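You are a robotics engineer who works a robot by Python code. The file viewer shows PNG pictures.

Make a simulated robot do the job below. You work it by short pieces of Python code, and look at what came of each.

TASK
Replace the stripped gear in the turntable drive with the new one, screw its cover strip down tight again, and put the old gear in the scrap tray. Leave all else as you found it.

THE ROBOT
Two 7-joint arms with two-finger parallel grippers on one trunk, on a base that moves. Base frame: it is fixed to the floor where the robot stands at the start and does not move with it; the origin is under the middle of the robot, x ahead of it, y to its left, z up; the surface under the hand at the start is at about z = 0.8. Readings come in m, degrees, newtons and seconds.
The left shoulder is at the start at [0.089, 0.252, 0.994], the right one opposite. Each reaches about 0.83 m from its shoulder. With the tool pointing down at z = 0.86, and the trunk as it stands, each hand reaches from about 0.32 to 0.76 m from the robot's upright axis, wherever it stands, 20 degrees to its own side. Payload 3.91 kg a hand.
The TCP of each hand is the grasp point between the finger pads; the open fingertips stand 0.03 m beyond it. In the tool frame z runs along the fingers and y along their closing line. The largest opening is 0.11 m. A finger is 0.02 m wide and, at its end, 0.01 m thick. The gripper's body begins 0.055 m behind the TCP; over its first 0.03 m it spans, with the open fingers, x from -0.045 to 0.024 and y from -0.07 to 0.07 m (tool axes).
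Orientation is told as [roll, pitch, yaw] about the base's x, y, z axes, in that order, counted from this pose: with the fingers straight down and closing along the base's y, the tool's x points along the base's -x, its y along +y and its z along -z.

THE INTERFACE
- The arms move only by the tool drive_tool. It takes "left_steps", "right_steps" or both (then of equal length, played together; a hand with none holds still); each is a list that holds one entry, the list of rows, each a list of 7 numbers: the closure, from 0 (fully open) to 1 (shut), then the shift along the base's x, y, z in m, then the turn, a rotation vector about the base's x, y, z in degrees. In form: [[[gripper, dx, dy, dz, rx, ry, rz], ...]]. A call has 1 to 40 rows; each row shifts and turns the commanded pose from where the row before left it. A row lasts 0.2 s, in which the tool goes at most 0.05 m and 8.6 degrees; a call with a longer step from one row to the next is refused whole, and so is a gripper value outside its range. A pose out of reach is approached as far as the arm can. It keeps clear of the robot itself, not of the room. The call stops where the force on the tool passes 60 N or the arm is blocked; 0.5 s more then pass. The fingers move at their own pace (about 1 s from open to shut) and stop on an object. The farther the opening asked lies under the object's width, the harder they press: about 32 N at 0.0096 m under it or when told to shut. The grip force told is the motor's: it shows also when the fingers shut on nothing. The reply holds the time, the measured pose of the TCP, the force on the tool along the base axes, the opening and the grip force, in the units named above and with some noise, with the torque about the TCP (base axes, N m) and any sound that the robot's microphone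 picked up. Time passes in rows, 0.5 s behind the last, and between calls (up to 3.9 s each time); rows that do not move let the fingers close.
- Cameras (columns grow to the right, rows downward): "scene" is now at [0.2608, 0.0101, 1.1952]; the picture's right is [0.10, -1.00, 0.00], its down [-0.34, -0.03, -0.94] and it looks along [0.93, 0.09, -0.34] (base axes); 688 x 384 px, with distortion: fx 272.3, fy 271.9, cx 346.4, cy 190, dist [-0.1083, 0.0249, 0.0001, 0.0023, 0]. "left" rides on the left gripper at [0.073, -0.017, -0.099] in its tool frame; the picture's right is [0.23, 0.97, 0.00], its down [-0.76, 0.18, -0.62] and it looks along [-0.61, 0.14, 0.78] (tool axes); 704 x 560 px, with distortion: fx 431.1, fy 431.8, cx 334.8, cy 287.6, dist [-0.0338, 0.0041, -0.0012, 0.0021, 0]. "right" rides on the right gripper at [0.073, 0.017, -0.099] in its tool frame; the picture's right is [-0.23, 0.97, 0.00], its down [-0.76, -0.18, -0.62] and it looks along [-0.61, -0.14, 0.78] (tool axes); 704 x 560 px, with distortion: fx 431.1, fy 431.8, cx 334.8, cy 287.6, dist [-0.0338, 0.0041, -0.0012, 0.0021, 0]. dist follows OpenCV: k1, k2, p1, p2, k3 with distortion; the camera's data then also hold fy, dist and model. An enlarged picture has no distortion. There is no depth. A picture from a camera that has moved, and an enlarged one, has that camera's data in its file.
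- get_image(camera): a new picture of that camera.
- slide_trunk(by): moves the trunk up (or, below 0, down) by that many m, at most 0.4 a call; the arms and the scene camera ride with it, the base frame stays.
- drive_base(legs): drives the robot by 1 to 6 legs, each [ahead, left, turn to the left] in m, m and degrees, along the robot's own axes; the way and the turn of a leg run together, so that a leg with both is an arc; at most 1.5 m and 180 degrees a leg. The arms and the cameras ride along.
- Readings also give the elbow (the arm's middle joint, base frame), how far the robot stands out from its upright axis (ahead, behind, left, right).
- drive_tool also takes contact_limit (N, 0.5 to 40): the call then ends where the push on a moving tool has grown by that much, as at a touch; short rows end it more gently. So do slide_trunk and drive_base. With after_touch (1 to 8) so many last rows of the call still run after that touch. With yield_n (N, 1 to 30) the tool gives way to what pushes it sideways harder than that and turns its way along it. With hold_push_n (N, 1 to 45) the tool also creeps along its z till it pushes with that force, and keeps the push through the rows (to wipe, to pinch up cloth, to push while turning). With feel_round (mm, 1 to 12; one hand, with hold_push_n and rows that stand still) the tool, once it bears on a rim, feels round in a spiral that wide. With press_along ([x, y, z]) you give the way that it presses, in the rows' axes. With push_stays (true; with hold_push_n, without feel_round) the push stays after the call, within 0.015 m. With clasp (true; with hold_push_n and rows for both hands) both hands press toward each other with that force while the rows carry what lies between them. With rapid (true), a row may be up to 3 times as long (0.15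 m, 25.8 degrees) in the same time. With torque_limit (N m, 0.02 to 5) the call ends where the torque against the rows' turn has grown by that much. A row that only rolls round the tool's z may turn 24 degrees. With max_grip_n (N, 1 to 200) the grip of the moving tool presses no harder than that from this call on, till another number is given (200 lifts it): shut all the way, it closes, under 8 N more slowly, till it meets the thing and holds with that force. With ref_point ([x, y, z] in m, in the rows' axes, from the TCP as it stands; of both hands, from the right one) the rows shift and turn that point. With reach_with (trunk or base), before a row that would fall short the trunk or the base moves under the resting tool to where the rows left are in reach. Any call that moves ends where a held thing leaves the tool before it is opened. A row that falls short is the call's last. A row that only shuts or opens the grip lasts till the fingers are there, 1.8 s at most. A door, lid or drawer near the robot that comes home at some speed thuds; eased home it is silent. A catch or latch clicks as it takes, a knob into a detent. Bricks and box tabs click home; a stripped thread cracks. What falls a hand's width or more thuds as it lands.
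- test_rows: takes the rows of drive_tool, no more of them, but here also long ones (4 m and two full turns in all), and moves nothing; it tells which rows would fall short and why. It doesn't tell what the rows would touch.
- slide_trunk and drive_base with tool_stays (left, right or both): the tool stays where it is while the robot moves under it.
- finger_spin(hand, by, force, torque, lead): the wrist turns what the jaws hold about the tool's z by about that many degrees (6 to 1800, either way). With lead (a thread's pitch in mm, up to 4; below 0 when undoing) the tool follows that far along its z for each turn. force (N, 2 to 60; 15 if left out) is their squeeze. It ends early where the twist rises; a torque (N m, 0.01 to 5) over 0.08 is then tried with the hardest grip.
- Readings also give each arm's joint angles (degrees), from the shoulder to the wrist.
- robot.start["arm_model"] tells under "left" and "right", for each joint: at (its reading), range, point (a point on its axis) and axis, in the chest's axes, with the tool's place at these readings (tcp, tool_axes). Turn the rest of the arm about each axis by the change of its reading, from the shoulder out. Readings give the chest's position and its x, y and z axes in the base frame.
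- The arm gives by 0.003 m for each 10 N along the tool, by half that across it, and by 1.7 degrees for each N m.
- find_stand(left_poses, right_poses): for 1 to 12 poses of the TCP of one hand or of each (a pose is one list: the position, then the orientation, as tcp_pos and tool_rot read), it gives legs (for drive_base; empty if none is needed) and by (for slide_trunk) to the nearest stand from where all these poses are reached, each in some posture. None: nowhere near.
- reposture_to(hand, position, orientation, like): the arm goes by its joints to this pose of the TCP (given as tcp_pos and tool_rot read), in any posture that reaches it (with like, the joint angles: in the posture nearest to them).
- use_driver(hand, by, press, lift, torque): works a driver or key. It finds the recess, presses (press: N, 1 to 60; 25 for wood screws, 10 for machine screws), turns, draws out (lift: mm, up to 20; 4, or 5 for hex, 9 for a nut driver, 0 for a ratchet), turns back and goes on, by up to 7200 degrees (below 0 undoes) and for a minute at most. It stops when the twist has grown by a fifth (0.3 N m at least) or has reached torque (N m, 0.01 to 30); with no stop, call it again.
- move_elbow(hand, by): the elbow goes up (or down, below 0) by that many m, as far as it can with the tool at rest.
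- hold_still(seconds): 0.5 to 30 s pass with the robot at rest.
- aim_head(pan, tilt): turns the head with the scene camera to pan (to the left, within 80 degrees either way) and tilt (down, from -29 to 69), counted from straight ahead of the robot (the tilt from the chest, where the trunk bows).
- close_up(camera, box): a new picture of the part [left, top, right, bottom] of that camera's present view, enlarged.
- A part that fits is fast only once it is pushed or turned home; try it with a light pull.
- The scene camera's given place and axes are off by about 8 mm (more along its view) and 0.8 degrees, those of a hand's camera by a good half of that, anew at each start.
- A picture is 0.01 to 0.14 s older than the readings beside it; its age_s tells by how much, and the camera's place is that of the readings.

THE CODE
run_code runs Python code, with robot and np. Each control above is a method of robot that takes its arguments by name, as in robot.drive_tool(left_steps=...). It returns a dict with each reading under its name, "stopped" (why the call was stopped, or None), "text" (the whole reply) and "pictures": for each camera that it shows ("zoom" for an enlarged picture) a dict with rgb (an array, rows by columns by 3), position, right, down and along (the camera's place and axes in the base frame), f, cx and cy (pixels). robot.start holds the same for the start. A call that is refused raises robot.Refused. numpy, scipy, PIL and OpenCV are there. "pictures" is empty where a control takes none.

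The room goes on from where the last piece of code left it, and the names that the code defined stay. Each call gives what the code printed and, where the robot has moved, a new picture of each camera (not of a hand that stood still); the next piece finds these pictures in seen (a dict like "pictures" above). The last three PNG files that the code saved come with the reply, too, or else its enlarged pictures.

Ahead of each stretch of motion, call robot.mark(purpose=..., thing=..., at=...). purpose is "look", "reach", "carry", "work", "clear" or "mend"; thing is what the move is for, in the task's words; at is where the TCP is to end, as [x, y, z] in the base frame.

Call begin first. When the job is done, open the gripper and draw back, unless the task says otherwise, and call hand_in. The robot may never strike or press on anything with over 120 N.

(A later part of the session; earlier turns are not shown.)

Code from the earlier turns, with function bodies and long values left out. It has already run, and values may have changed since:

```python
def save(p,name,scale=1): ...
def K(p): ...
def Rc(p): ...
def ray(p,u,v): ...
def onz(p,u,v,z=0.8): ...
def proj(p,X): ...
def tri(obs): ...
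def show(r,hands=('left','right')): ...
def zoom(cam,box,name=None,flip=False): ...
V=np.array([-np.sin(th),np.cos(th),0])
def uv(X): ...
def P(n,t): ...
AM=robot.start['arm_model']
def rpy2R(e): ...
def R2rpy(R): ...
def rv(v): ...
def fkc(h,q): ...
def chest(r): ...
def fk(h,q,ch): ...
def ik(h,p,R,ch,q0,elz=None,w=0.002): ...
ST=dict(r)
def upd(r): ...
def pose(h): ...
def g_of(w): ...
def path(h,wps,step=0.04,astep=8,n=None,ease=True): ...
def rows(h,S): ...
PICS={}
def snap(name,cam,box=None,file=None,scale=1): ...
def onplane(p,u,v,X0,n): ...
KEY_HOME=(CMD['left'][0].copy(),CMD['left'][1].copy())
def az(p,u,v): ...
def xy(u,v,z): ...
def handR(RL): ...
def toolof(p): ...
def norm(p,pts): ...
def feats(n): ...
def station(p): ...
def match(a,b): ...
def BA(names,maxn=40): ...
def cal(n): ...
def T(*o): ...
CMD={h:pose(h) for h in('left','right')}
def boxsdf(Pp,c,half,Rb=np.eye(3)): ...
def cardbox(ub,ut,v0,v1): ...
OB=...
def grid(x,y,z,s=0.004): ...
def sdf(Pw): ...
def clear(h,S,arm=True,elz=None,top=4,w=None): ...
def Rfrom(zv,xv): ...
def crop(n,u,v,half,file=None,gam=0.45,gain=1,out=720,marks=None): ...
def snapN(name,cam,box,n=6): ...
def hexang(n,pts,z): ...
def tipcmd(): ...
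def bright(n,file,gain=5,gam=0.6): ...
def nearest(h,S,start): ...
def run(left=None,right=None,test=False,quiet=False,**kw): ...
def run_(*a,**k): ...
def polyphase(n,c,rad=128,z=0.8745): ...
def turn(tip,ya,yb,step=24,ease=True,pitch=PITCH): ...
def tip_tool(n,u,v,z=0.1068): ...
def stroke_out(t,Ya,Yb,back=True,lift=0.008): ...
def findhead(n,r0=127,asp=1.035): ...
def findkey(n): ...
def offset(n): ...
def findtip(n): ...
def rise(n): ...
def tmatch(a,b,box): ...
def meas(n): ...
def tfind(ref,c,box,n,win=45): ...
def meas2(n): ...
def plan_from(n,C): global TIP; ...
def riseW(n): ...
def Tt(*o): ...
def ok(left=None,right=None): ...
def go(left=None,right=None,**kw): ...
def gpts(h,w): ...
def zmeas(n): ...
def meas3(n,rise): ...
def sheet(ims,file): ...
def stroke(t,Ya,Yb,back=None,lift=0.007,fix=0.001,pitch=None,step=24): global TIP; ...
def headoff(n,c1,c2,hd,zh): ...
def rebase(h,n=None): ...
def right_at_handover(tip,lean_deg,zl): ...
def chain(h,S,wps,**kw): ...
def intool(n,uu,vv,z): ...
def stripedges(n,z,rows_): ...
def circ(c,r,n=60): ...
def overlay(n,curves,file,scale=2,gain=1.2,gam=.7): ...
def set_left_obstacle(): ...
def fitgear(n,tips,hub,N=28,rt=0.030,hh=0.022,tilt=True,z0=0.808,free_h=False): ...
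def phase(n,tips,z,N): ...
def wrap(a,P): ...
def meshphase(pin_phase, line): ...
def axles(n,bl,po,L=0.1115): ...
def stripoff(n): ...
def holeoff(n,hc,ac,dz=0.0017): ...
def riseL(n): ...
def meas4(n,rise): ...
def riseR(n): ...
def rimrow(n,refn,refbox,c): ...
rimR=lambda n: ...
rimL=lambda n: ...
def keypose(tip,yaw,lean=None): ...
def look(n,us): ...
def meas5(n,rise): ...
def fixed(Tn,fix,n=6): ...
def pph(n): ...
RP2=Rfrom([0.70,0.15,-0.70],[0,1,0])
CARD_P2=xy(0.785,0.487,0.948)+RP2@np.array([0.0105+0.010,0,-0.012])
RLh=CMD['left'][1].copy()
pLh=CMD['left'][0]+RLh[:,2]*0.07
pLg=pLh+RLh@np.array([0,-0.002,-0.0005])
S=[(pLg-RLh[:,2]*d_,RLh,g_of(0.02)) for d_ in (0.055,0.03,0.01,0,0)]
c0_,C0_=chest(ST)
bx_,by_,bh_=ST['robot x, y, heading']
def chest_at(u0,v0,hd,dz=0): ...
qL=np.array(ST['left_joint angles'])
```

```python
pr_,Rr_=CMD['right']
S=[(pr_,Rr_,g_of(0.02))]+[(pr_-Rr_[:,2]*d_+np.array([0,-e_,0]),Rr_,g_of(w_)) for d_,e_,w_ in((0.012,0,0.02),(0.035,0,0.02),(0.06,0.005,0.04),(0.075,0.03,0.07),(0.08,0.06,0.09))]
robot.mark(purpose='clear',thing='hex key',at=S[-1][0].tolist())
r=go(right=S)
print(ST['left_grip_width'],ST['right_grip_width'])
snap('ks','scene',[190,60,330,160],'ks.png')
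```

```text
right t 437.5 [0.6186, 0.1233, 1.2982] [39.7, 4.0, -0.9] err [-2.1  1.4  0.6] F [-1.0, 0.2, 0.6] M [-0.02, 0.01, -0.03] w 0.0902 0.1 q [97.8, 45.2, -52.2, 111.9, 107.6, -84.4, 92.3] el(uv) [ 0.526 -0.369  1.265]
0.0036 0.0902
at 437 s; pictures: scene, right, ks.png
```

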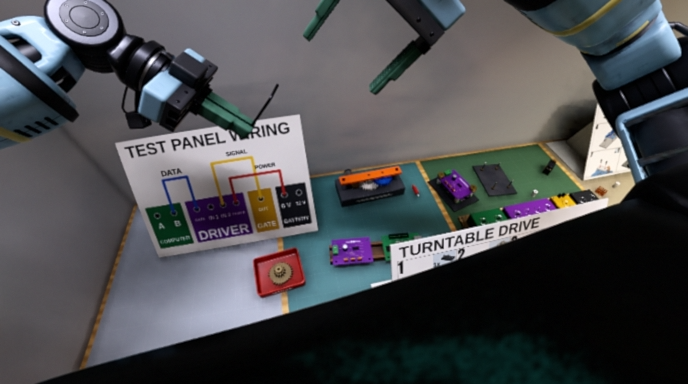

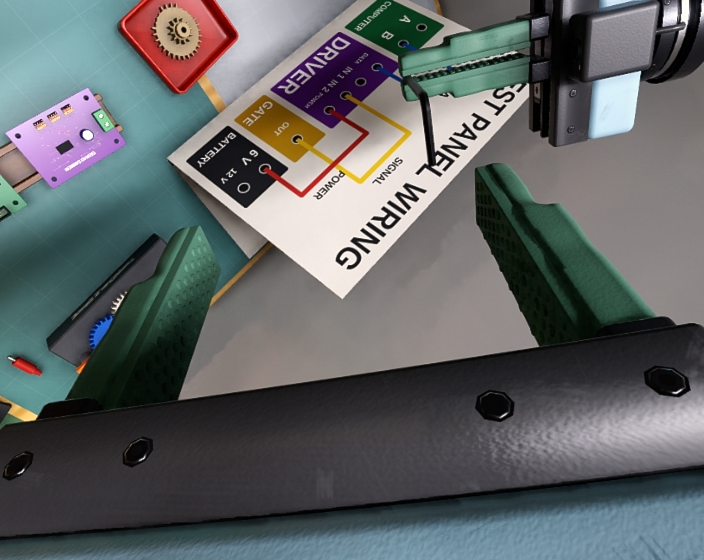

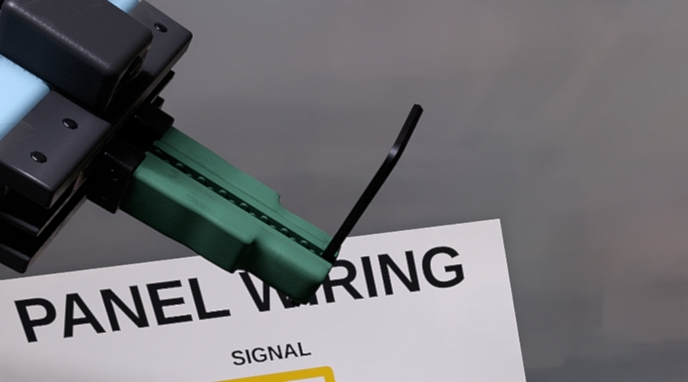

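```python
snap('kr','right',[360,50,520,180],'kr.png')
```

```text
at 437 s; pictures: kr.png
```

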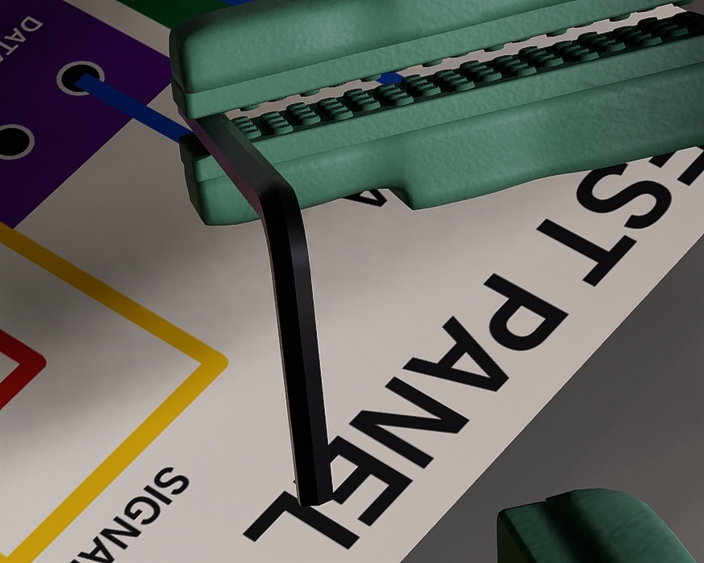

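```python
pl_,Rl_=pose('left')
for nm,a_,b_ in [('end',(419,106),(315,500)),('bend',(392,160),(281,195)),('at finger',(330,254),(213,130))]:
    X_=T(('ks',)+a_,('kr',)+b_); X0_=X_[0] if isinstance(X_,tuple) else X_
    print(nm,X_,Rl_.T@(X0_-pl_))
print('fingertip in kr',proj(cal('kr'),[pl_+Rl_@np.array([-0.009,y_,0.03]) for y_ in(-0.002,0.002)]))
```

```text
end (array([0.6426, 0.2321, 1.237 ]), [0.0001, 0.0001]) [-0.072   0.0327  0.0246]
bend (array([0.6079, 0.2359, 1.2351]), [0.0001, 0.0001]) [-0.0697 -0.0022  0.0248]
at finger (array([0.6114, 0.2714, 1.1908]), [0.0001, 0.0001]) [-0.0129 -0.0012  0.0258]
fingertip in kr [[180.2119 126.6064]
 [184.1798 156.8643]]
at 437 s; pictures: none, as the robot has not moved
```

```python
robot.mark(purpose='carry',thing='hex key',at=KEY_HOME[0].tolist())
r=robot.drive_base(legs=[[-0.07,-0.085,0]]); upd(r); print(r['stopped'],ST['robot x, y, heading'],ST['chest position'])
CMD={h_:pose(h_) for h_ in('left','right')}
print(uv(CMD['left'][0]),uv(CMD['right'][0]),uv(ST['left_elbow']),uv(ST['right_elbow']))
RK=KEY_HOME[1]@rv([0,2.0,0])
print('bend z',(KEY_HOME[0]+RK@np.array([-0.07,0,0.025]))[2],'tip z',(KEY_HOME[0]+RK@np.array([0.025,0,0.0265]))[2])
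S=path('left',[(KEY_HOME[0]+[0,0,0.09],RK,None),(KEY_HOME[0]+[0,0,0.03],RK,None)])
print(len(S)); print(robot.test_rows(left_steps=[rows('left',S)])['text']); print(clear('left',S,elz=1.2))
```

```text
None [0.1582, 0.0122, 18.3] [0.1469, 0.0052, 1.2563]
[0.6007 0.0658 1.1995] [ 0.5663 -0.1082  1.2997] [0.417  0.4142 1.2769] [ 0.4683 -0.4613  1.263 ]
bend z 0.8032314475517404 tip z 0.8053793839745833
18
every row is in reach
([(('upper', 'lwall'), (0.0349, 13)), (('fore', 'lwall'), (0.0479, 13)), (('fing', 'tray'), (0.0502, 17)), (('rail', 'tray'), (0.0867, 17))], [88.0, 50.0, -112.0, 104.0, 77.0, -63.0, 69.0])
at 439 s; pictures: scene, right, left
```

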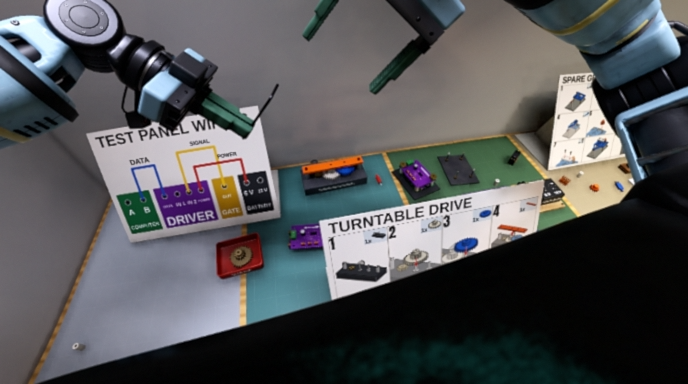

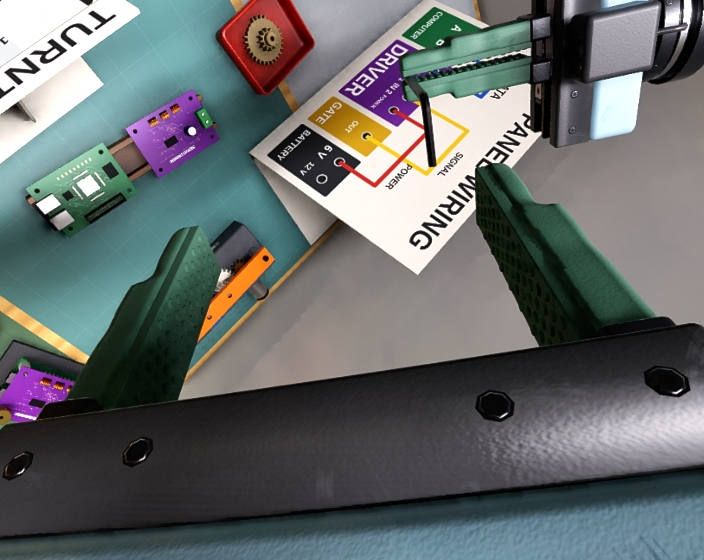

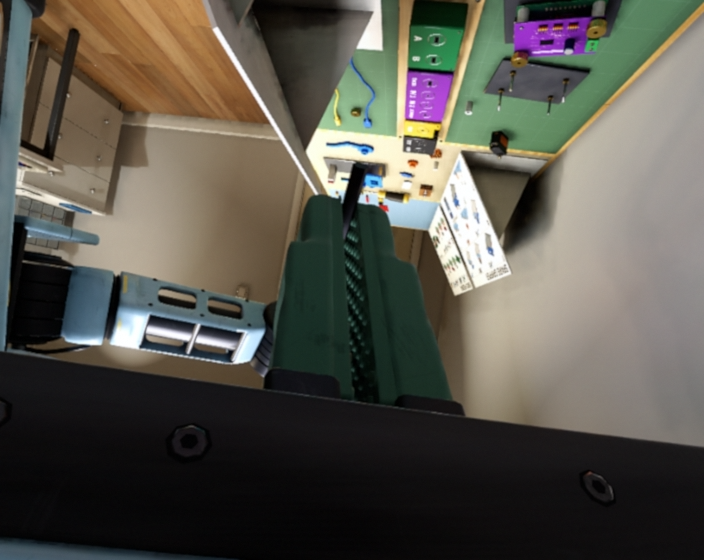

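```python
robot.mark(purpose='carry',thing='hex key',at=KEY_HOME[0].tolist())
r=go(left=S)
print([n_ for n_ in PICS.keys()])
```

```text
left t 442.9 [0.448, 0.3954, 0.8604] [0.4, 2.1, 29.9] err [ 2.1  1.2 -0.5] F [0.2, -1.1, 0.3] M [-0.02, 0.01, -0.02] w 0.0036 32.4 q [96.5, 46.6, -123.8, 103.4, 81.0, -57.1, 71.1] el(uv) [0.359 0.48  1.225]
['S0s', 'S0l', 'S0r', 'S1', 'C2', 'L2', 'R2', 'S3', 'Z2a', 'Z2b', 'Z2c', 'Z2k', 'Z2s', 'Z3d', 'Z3k', 'k1', 'k1z', 'k1s', 'k1sz', 'k2z', 'k3z', 'k3s', 'k4', 'k4z', 'k4s', 'k4r', 'r5', 'r5z', 'h1s', 'h1r', 'h1l', 'h1rf', 'h1sf', 'h2s', 'h2r', 'h3s', 'h3r', 'h3l', 'h3lf', 'd0s', 'd0l', 'd0r', 'd0z', 'd0rz', 'e1', 'e1z', 'e1s', 'e1zz', 'e2', 'e2s', 'e2f', 'e2g', 'e3', 'e3s', 'e4', 'e5', 'e6', 'e7', 'e7s', 'e7f', 'e8', 'e8s', 'e8b', 'e8bs', 'e9_0', 'e9_0s', 'e9_1', 'e9_1s', 'e9_2', 'e9_2s', 'e9_3', 'e9_3s', 'e9w', 'f1', 'f1s', 'f2_0', 'f2_0s', 'f3s', 'f3w', 'f4', 'f4s', 'f4w', 'g0', 'g1', 'w0', 'w0z', 'w1', 'w2', 'g2', 'w3z', 'i1', 'i1s', 'i2', 'i2s', 'i3', 'i3s', 'j0', 'j0s', 'j1', 'j1s', 'j2', 'j2s', 'j3', 'j3s', 'j4', 'j4s', 'j5', 'j5s', 'j6', 'j6s', 'j7', 'j7s', 'j7d', 'j7w', 'j7t', 'tmp_right', 'tmp_left', 'm0l', 'm0g', 'm1r', 'n0', 'n0s', 'n0z', 'n1z', 'n2', 'n2s', 'n2z', 'n3', 'n3s', 'n3z', 'n4', 'n4s', 'o0', 'o0s', 'o0z', 'o0y', 'o0t', 'o1z', 'o2s', 'o2z', 'o3', 'p0', 'p0z', 'p1z', 'p2s', 'p2', 'p3', 'Z3g', 'Z2g', 'q0', 'q0z', 'q0l', 'q1', 'q1z', 'q2', 'q2z', 'q2s', 'q3z', 'q3s', 's0', 's0z', 's0s', 's1', 's1z', 's1s', 's2z', 's2s', 's3z', 's3s', 't0', 't0z', 't1', 't1s', 't1z', 't1h', 't2s', 't2h', 't2m', 't3s', 't3h', 't3m', 'u0r', 'u0s', 'u0d', 'u1', 'u1s', 'u1l', 'v0', 'v0s', 'v1', 'v1s', 'v2', 'v2s', 'v3', 'v3s', 'x0', 'x0s', 'x1', 'x1s', 'x2', 'x2s', 'x3', 'x3s', 'x4', 'x4s', 'y0', 'y0s', 'x5s', 'y1', 'y1s', 'y2', 'y2s', 'y3',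 'y3s', 'z0', 'z0s', 'z1', 'z1s', 'z2', 'z2s', 'z3', 'z3s', 'z4', 'z4s', 'z5', 'z5s', 'A0', 'A0s', 'A1', 'A1s', 'A2', 'A2s', 'A3', 'A3s', 'A3w', 'A4', 'A4s', 'A5', 'A5s', 'A6', 'A6s', 'A7', 'A7s', 'A8', 'A8s', 'A9', 'A9s', 'B0', 'B0s', 'B1', 'B1s', 'B2', 'B2s', 'B3', 'B3s', 'B4', 'B4s', 'B5', 'B5s', 'B6', 'B6s', 'B7', 'B7s', 'B8', 'B8s', 'B9', 'B9s', 'B9d', 'B9h', 'B9w', 'B9l', 'l0', 'r0', 'hz', 'hr', 'hz2', 'ks', 'kr']
at 443 s; pictures: scene, right, left
```

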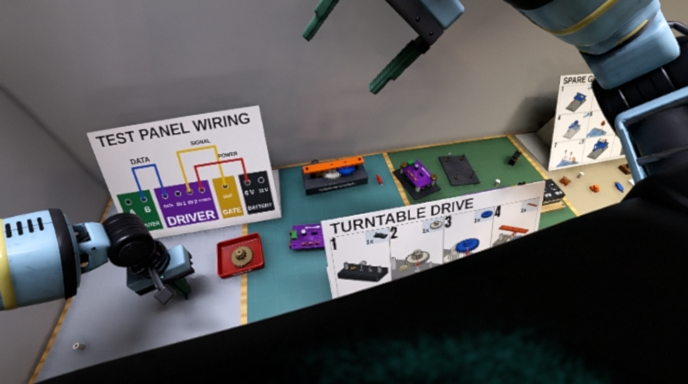

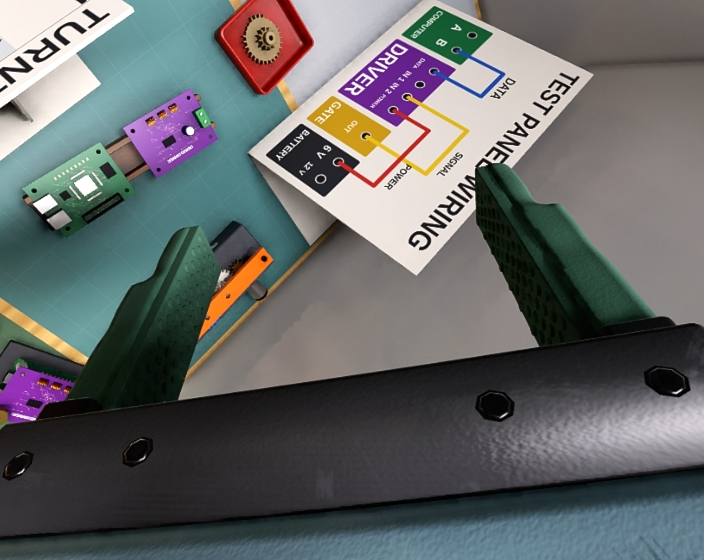

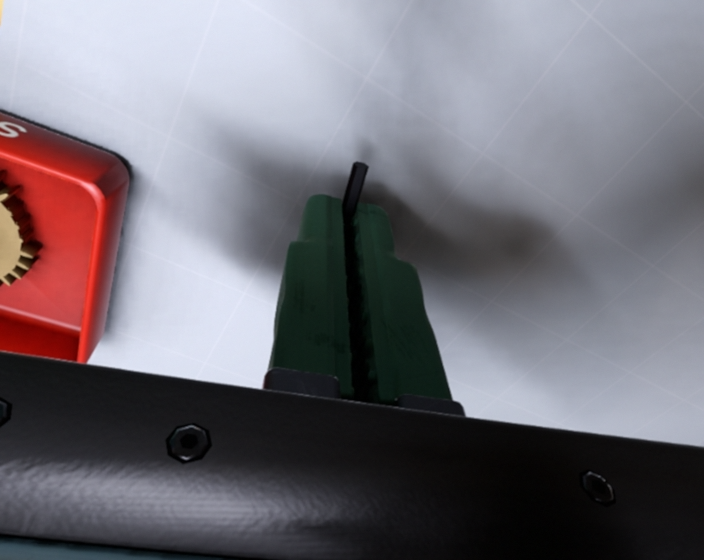

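```python
save(PICS['k1'],'k1.png')
snap('kl','left')
print(PICS['k1']['st']['left_tcp_pos'])
print('tray corner now',uv(onz(cal('kl'),125,162,0.826)))
```

```text
[0.4458, 0.3972, 0.8756]
tray corner now [0.5352 0.2235 0.826 ]
at 443 s; pictures: k1.png
```

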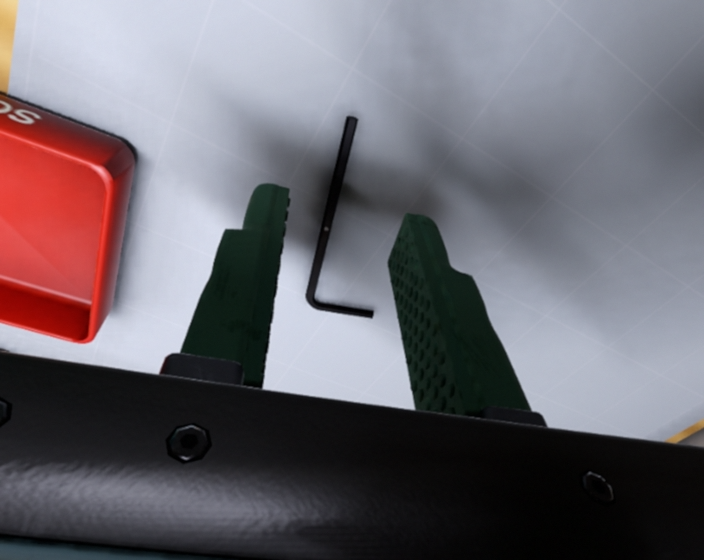

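```python
dd_=onz(cal('kl'),125,162,0.81)-onz(cal('k1'),130,145,0.81); print(dd_)
dd_=np.clip(dd_,-0.008,0.008)*[1,1,0]
pK=KEY_HOME[0]+dd_-np.array([0.002,0.001,0])
S=[(pK+[0,0,z_],RK,1.0) for z_ in(0.02,0.01,0.005,0.003,0.0015,0.0005,-0.0005)]
robot.mark(purpose='carry',thing='hex key',at=pK.tolist())
r=go(left=S,contact_limit=3)
```

```text
[0.001  0.0008 0.    ]
left t 445.5 [0.4474, 0.3965, 0.8306] [0.3, 2.3, 29.8] err [2.5 2.5 0. ] F [-0.7, 1.2, -0.5] M [0.0, -0.01, -0.02] w 0.0036 32.1 q [93.8, 44.7, -125.2, 100.3, 79.5, -53.7, 71.3] el(uv) [0.366 0.473 1.212]
  >> stopped in row 7 (left hand): the force on the tool changed by as much as was asked; the commanded pose now lies on the row's line, as far along as the tool got
at 446 s; pictures: scene, left
```

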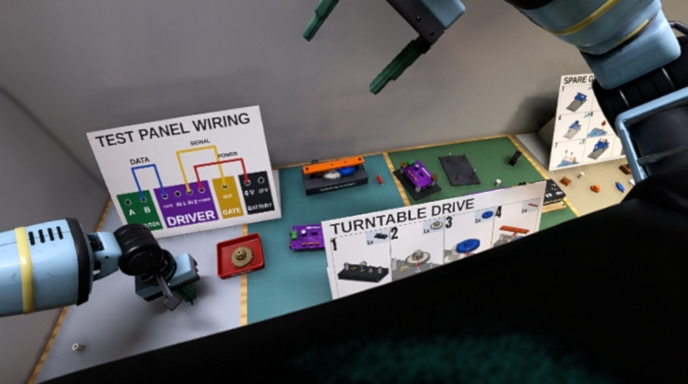

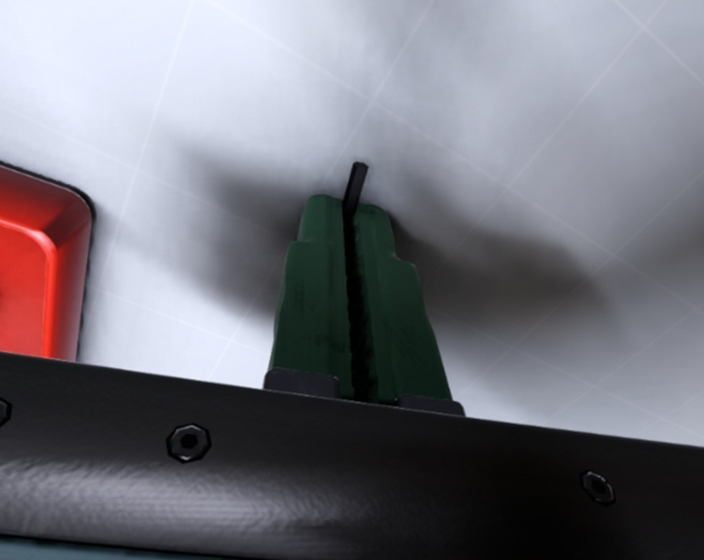

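```python
snap('cw0','scene',[60,85,310,255],'cw0.png'); snap('cr0','right',[230,0,610,300],'cr0.png')
for zv_,xv_ in [([0.70,0.15,-0.70],[-1,0,-1]),([0.6,0.12,-0.8],[-1,0,-1]),([0.70,0.1,-0.70],[-1,0,-1]),([0.70,0.15,-0.70],[0,1,0])]:
    R_=Rfrom(zv_,xv_); E_=xy(0.785,0.487,0.948)
    P_=E_-R_[:,2]*0.015+V*0.024
    S=path('left',[(CMD['left'][0]+[0,0,0.04],None,g_of(0.02))]); S=chain('left',S,[(P_-R_[:,2]*0.04,R_,1.0),(P_,R_,1.0),(P_-V*0.058,R_,1.0)])
    print(zv_,xv_,len(S),robot.test_rows(left_steps=[rows('left',S)])['text'][:200]); print('   ',clear('left',S[:-2],elz=1.2,top=6))
```

```text
[0.7, 0.15, -0.7] [-1, 0, -1] 13 every row is in reach
    ([(('fing', 'W'), (0.0104, 10)), (('upper', 'lwall'), (0.0239, 7)), (('fore', 'lwall'), (0.0369, 7)), (('rail', 'lwall'), (0.0433, 10)), (('fing', 'tray'), (0.0442, 1)), (('rail', 'W'), (0.0699, 10))], [87.0, 52.0, -96.0, 68.0, 59.0, -32.0, 33.0])
[0.6, 0.12, -0.8] [-1, 0, -1] 13 every row is in reach
    ([(('fing', 'W'), (0.0105, 10)), (('upper', 'lwall'), (0.0294, 6)), (('rail', 'lwall'), (0.04, 10)), (('fore', 'lwall'), (0.0424, 6)), (('fing', 'tray'), (0.0442, 1)), (('rail', 'W'), (0.0659, 10))], [87.0, 49.0, -92.0, 61.0, 73.0, -42.0, 18.0])
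[0.7, 0.1, -0.7] [-1, 0, -1] 13 every row is in reach
    ([(('fing', 'W'), (0.0106, 10)), (('upper', 'lwall'), (0.022, 7)), (('fore', 'lwall'), (0.035, 7)), (('rail', 'lwall'), (0.0385, 10)), (('fing', 'tray'), (0.0442, 1)), (('wrist', 'lwall'), (0.0717, 10))], [87.0, 53.0, -96.0, 66.0, 67.0, -30.0, 26.0])
[0.7, 0.15, -0.7] [0, 1, 0] 19 every row is in reach
    ([(('fing', 'W'), (0.0147, 16)), (('cam', 'lwall'), (0.0191, 16)), (('upper', 'lwall'), (0.0295, 13)), (('fore', 'lwall'), (0.0425, 13)), (('fing', 'tray'), (0.0442, 1)), (('rail', 'W'), (0.0631, 16))], [87.0, 52.0, -97.0, 67.0, 59.0, -32.0, -57.0])
at 446 s; pictures: scene, cw0.png, cr0.png
```

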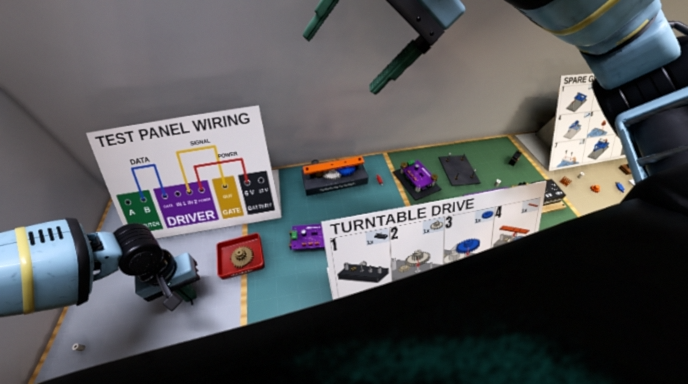

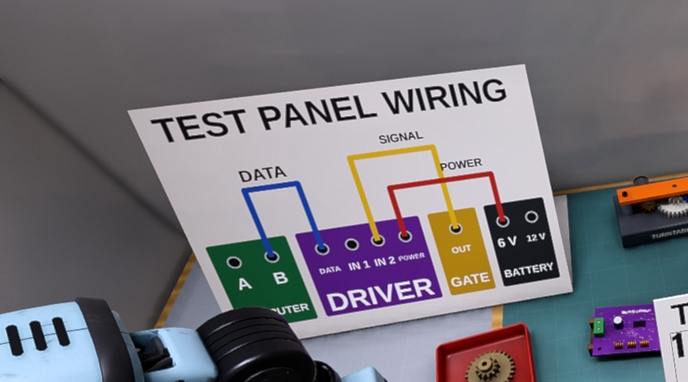

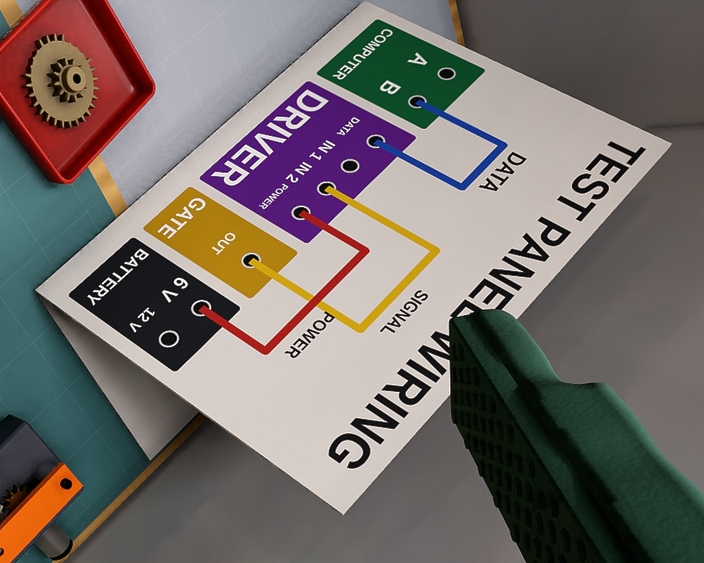

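```python
for nm,a_,b_ in [('TL',(128,110),(671,144)),('TR',(525,65),(343,514)),('BR',(572,291),(36,291))]:
    X_,e_=T(('cw0',)+a_,('cr0',)+b_); print(nm,uv(X_),e_)
print('BL',uv(onz(cal('cr0'),366,2,0.803)),'BR',uv(onz(cal('cr0'),36,291,0.803)))
print('now scene',[uv(onz(cal('cw0'),*a_)).round(4) for a_ in[(128,110,1.066),(525,65,1.066),(572,291,0.803)]])
print('orig scene',[uv(onz(cal('w0z'),*a_)).round(4) for a_ in[(114,95,1.066),(545,43,1.066),(579,292,0.803),(219,357,0.803)]])
save(PICS['w0z'],'w0z.png')
```

```text
TL [0.8487 0.4869 1.0663] [0.0013, 0.0013]
TR [0.8567 0.0681 1.0642] [0.0018, 0.0018]
BR [0.7076 0.0669 0.8023] [0.0008, 0.0008]
BL [0.7026 0.4921 0.803 ] BR [0.7078 0.0674 0.803 ]
now scene [array([0.8469, 0.4853, 1.066 ]), array([0.8509, 0.0663, 1.066 ]), array([0.7065, 0.0661, 0.803 ])]
orig scene [array([0.8469, 0.4416, 1.066 ]), array([0.851 , 0.0221, 1.066 ]), array([0.7034, 0.0196, 0.803 ]), array([0.6984, 0.4411, 0.803 ])]
at 446 s; pictures: w0z.png
```

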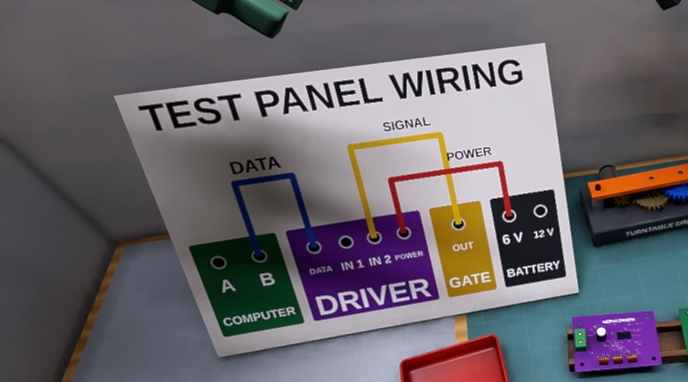

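```python
pl_,Rl_=CMD['left']
S=[(pl_+[0,0,0.0003],Rl_,g_of(0.012)),(pl_+[0,0,0.0006],Rl_,g_of(0.024)),(pl_+[0,0,0.004],Rl_,g_of(0.028)),(pl_+[0,0,0.018],Rl_,g_of(0.028)),(pl_+[0,0,0.04],Rl_,g_of(0.028))]
robot.mark(purpose='clear',thing='hex key',at=S[-1][0].tolist())
r=go(left=S)
snap('kdown','left',file='kdown.png')
```

```text
left t 447.4 [0.4472, 0.3938, 0.8709] [0.3, 2.1, 29.8] err [ 2.3 -0.2  0.3] F [-0.8, -0.1, 0.2] M [-0.01, 0.01, 0.0] w 0.0282 0.0 q [98.2, 47.7, -123.6, 105.4, 81.2, -58.2, 71.5] el(uv) [0.358 0.485 1.234]
at 447 s; pictures: scene, left, kdown.png
```

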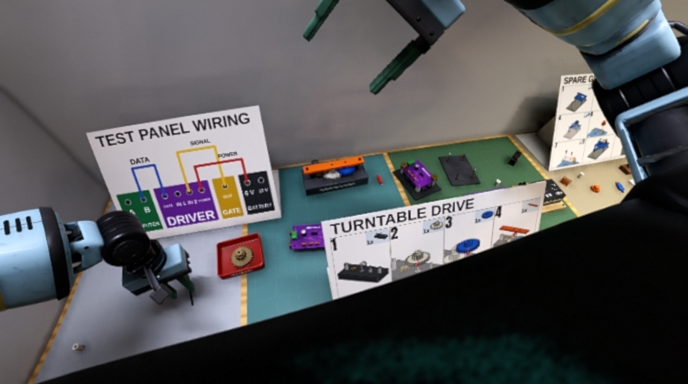

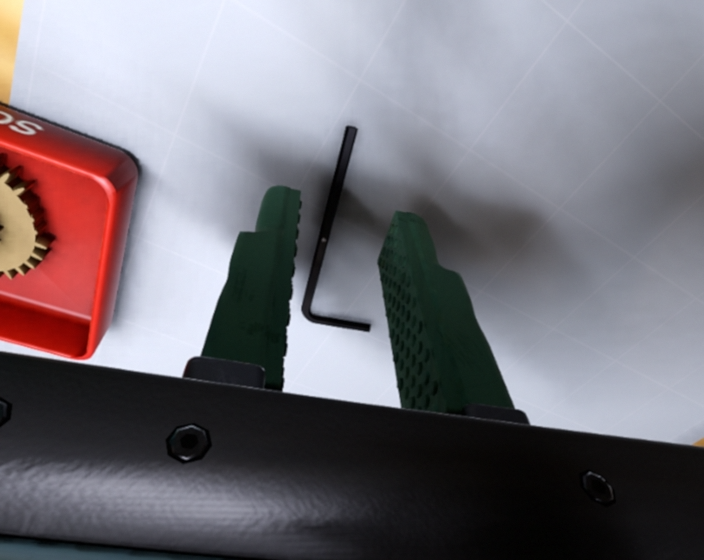

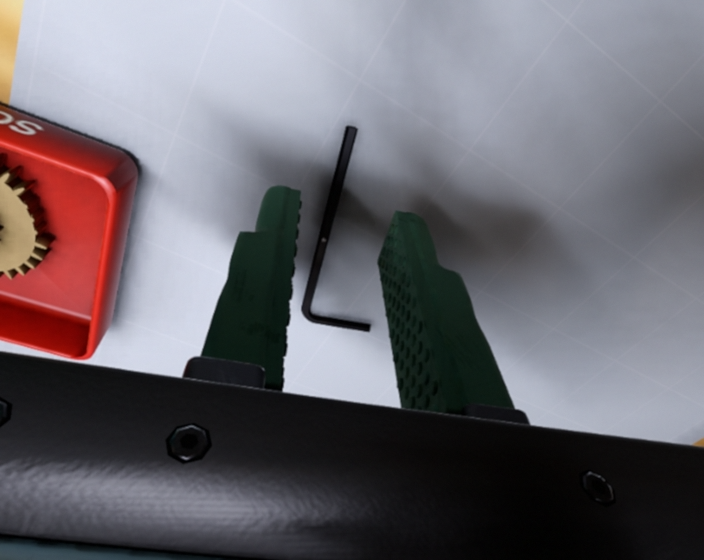

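```python
RCp=Rfrom([0.6,0.12,-0.8],[-1,0,-1]); E_=xy(0.782,0.4875,0.948)
PCp=E_-RCp[:,2]*0.015+V*0.023
S=path('left',[(PCp-RCp[:,2]*0.04+V*0.004,RCp,1.0)]); S=chain('left',S,[(PCp,RCp,1.0)],step=0.015)
print(clear('left',S,elz=1.2))
robot.mark(purpose='reach',thing='wiring card',at=PCp.tolist())
r=go(left=S)
snap('cw1','scene',[70,130,170,230],'cw1.png')
```

```text
([(('fing', 'W'), (0.0079, 11)), (('upper', 'lwall'), (0.0281, 4)), (('rail', 'lwall'), (0.0379, 11)), (('fore', 'lwall'), (0.0411, 4))], [88.0, 46.0, -98.0, 55.0, 78.0, -37.0, 15.0])
left t 450.4 [0.6483, 0.6628, 0.9608] [6.1, -37.2, 13.6] err [1.4 1.1 0.9] F [0.6, 0.0, 0.4] M [-0.01, -0.03, -0.01] w 0.0 23.6 q [96.0, 44.0, -114.3, 54.5, 88.4, -31.3, 16.4] el(uv) [0.374 0.47  1.226]
at 450 s; pictures: scene, left, cw1.png
```

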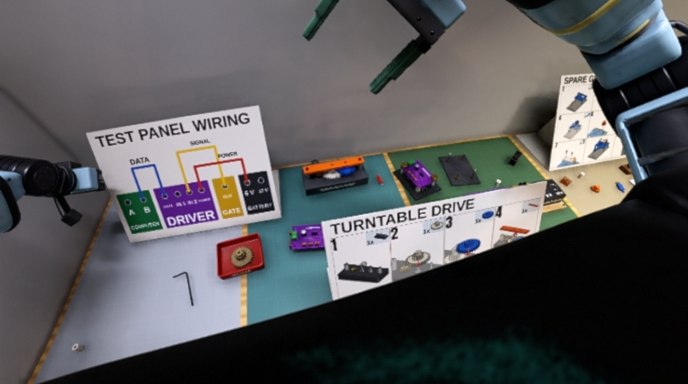

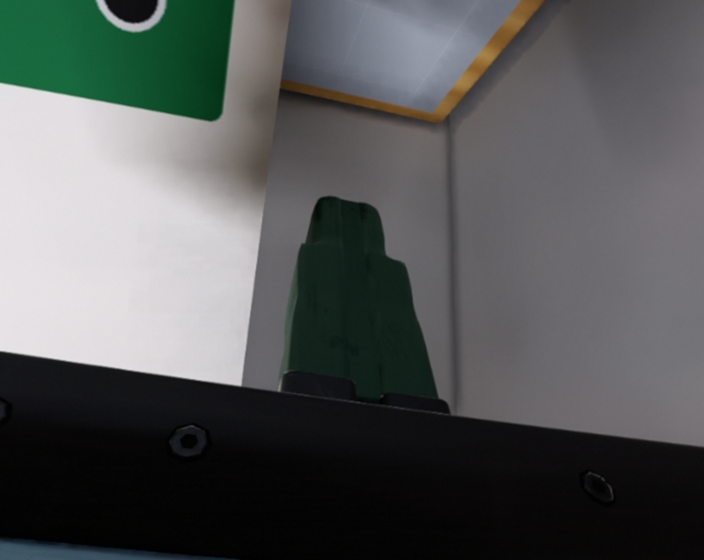

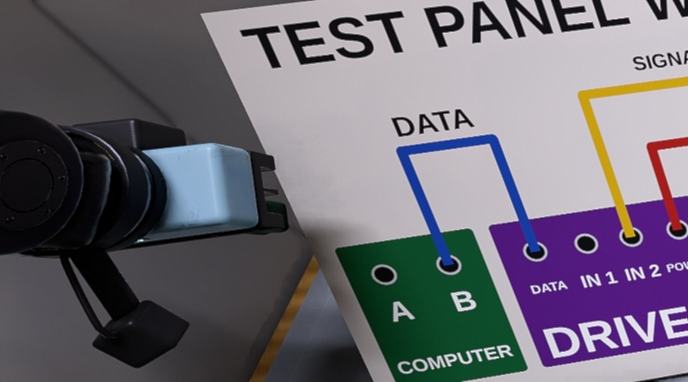

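```python
S=path('left',[(CMD['left'][0]-V*0.057,None,1.0)],step=0.005)
robot.mark(purpose='work',thing='wiring card',at=S[-1][0].tolist())
r=go(left=S,contact_limit=7)
snap('cw2','scene',[60,85,310,255],'cw2.png')
```

```text
left t 453.3 [0.6607, 0.6087, 0.9597] [6.0, -37.0, 13.7] err [ 1.6  2.7 -0.2] F [-0.6, -0.2, 0.1] M [-0.02, 0.01, -0.02] w 0.0 23.6 q [99.2, 42.1, -118.9, 63.4, 76.6, -32.2, 34.6] el(uv) [0.382 0.465 1.238]
at 453 s; pictures: scene, left, cw2.png
```

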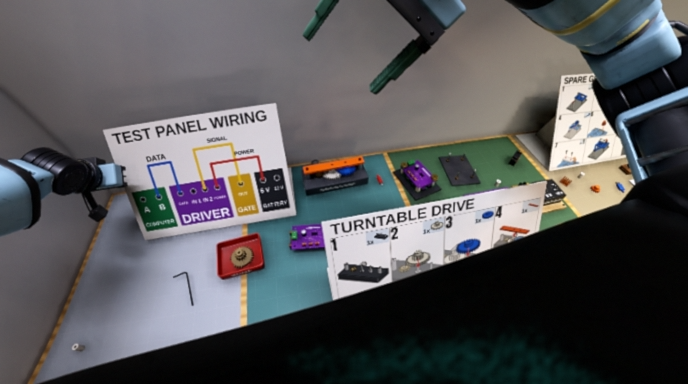

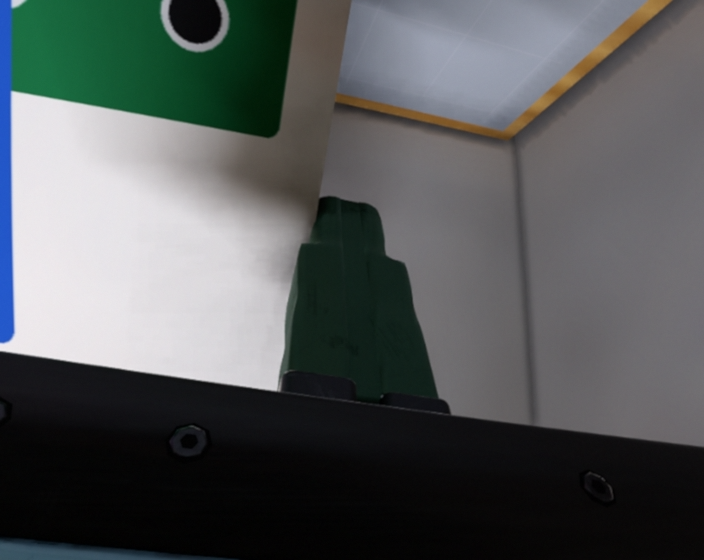

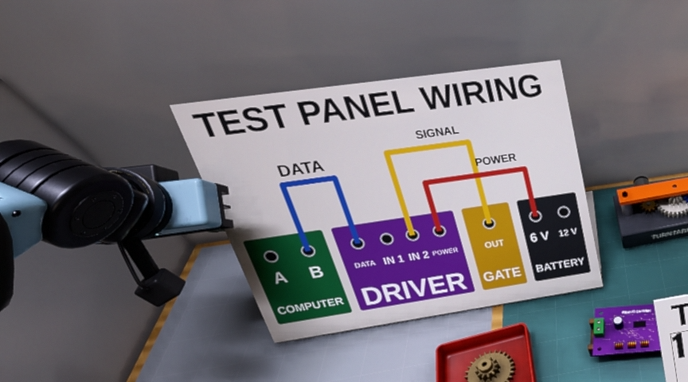

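```python
print('now scene',[uv(onz(cal('cw2'),*a_)).round(4) for a_ in[(169,105,1.066),(559,60,1.066),(602,287,0.803),(275,343,0.803)]])
pl_,Rl_=CMD['left']
S=path('left',[(pl_+V*0.008-Rl_[:,2]*0.012,None,1.0),(pl_+V*0.01-Rl_[:,2]*0.05,None,1.0)],step=0.02)
PEND=xy(0.60,0.33,1.06)
S=chain('left',S,[(PEND,None,g_of(0.09))],step=0.035)
print(robot.test_rows(left_steps=[rows('left',S)])['text']); OB['W']=cardbox(0.7033,0.852,0.0215,0.442); print(clear('left',S,elz=1.24,top=6))
```

```text
now scene [array([0.8479, 0.4453, 1.066 ]), array([0.8537, 0.0269, 1.066 ]), array([0.7054, 0.025 , 0.803 ]), array([0.7   , 0.4446, 0.803 ])]
every row is in reach
([(('fing', 'W'), (0.0047, 0)), (('upper', 'lwall'), (0.0065, 8)), (('fore', 'lwall'), (0.0195, 8)), (('rail', 'W'), (0.0631, 0)), (('motor', 'W'), (0.0696, 0)), (('rail', 'lwall'), (0.0886, 0))], [96.0, 65.0, -94.0, 123.0, 50.0, -71.0, 64.0])
at 453 s; pictures: scene
```

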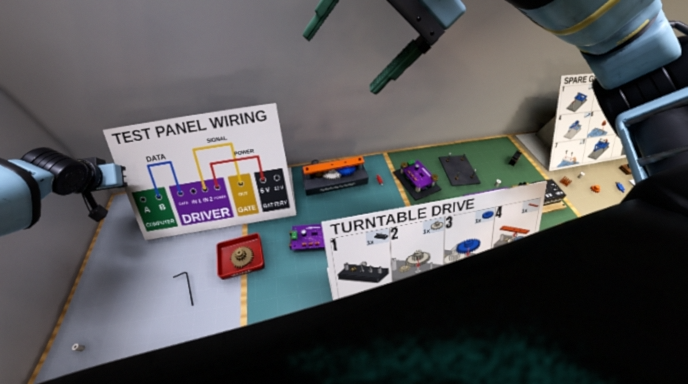

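```python
pl_,Rl_=CMD['left']
S=path('left',[(pl_+V*0.008-Rl_[:,2]*0.012,None,1.0),(pl_+V*0.01-Rl_[:,2]*0.05,None,1.0)],step=0.02)
PEND=xy(0.64,0.30,1.04); REND=Rfrom([0.35,0.0,-0.93],[-1,0,0])
S=chain('left',S,[(PEND,REND,g_of(0.09))],step=0.035)
cl_=clear('left',S,elz=1.24,top=6); print(cl_)
assert all(d_[0]>0.022 for k_,d_ in cl_[0] if k_[1]=='lwall')
robot.mark(purpose='clear',thing='wiring card',at=PEND.tolist())
r=go(left=S)
snap('F1','scene',[290,140,390,205],'F1.png'); snap('F2','scene',[160,215,340,320],'F2.png'); snap('F3','right',[170,200,300,350],'F3.png')
```

```text
([(('fing', 'W'), (0.0047, 0)), (('upper', 'lwall'), (0.0351, 5)), (('fore', 'lwall'), (0.0481, 5)), (('rail', 'W'), (0.0631, 0)), (('motor', 'W'), (0.0696, 0)), (('rail', 'lwall'), (0.0886, 0))], [97.0, 53.0, -92.0, 105.0, 72.0, -72.0, 49.0])
left t 455.6 [0.5634, 0.4326, 1.0415] [0.2, -20.7, 12.3] err [2.  3.1 1.5] F [-0.7, -0.1, 0.3] M [0.02, 0.01, -0.02] w 0.0897 0.0 q [116.0, 49.5, -117.9, 104.2, 80.1, -59.3, 51.9] el(uv) [0.343 0.489 1.307]
at 456 s; pictures: scene, left, F1.png, F2.png, F3.png
```

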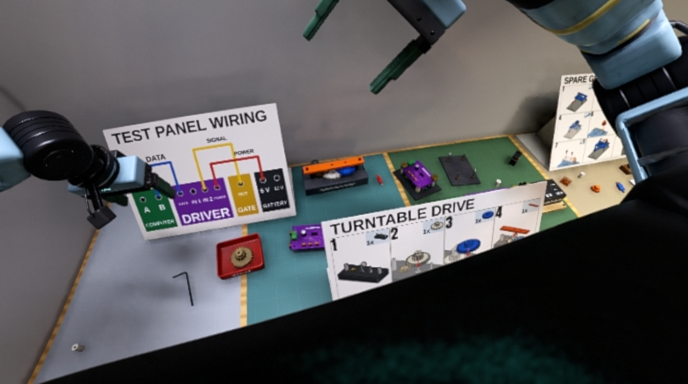

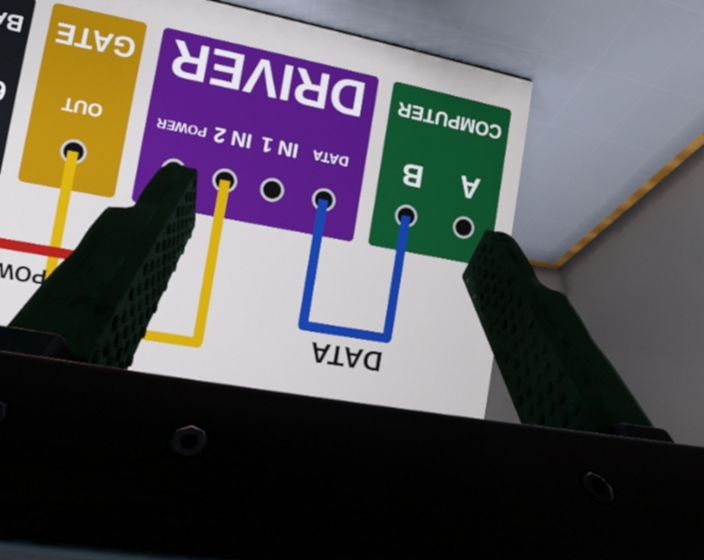

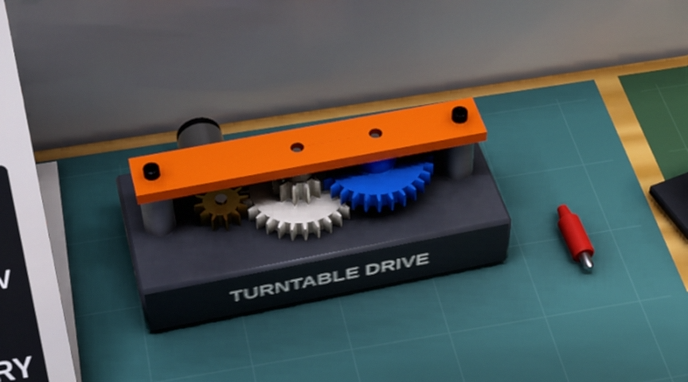

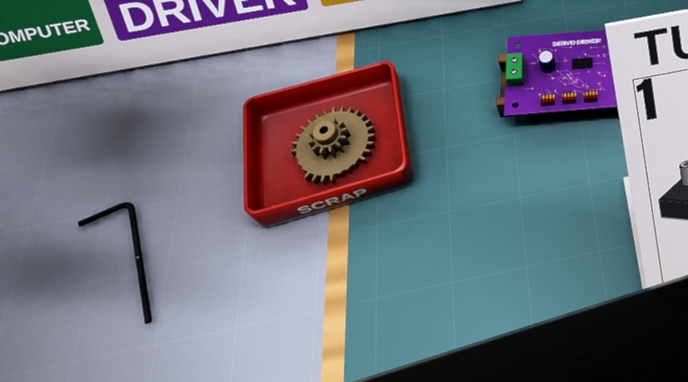

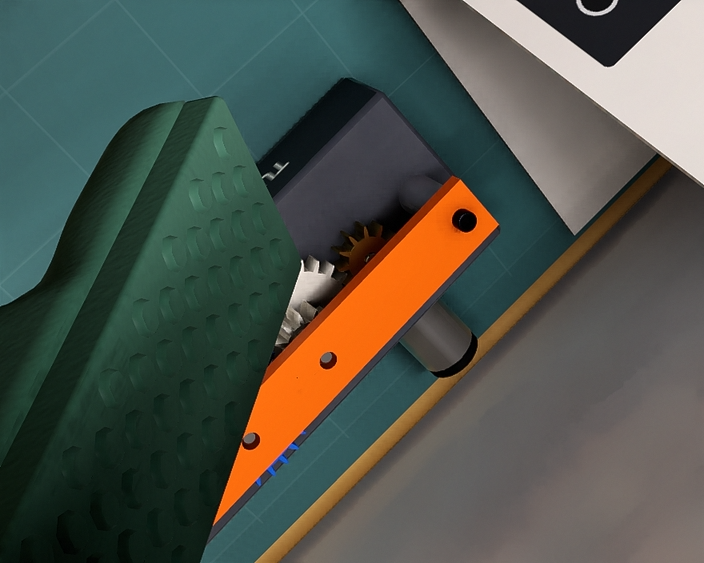

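Request:
hand_in()

```text
Handed in.
```

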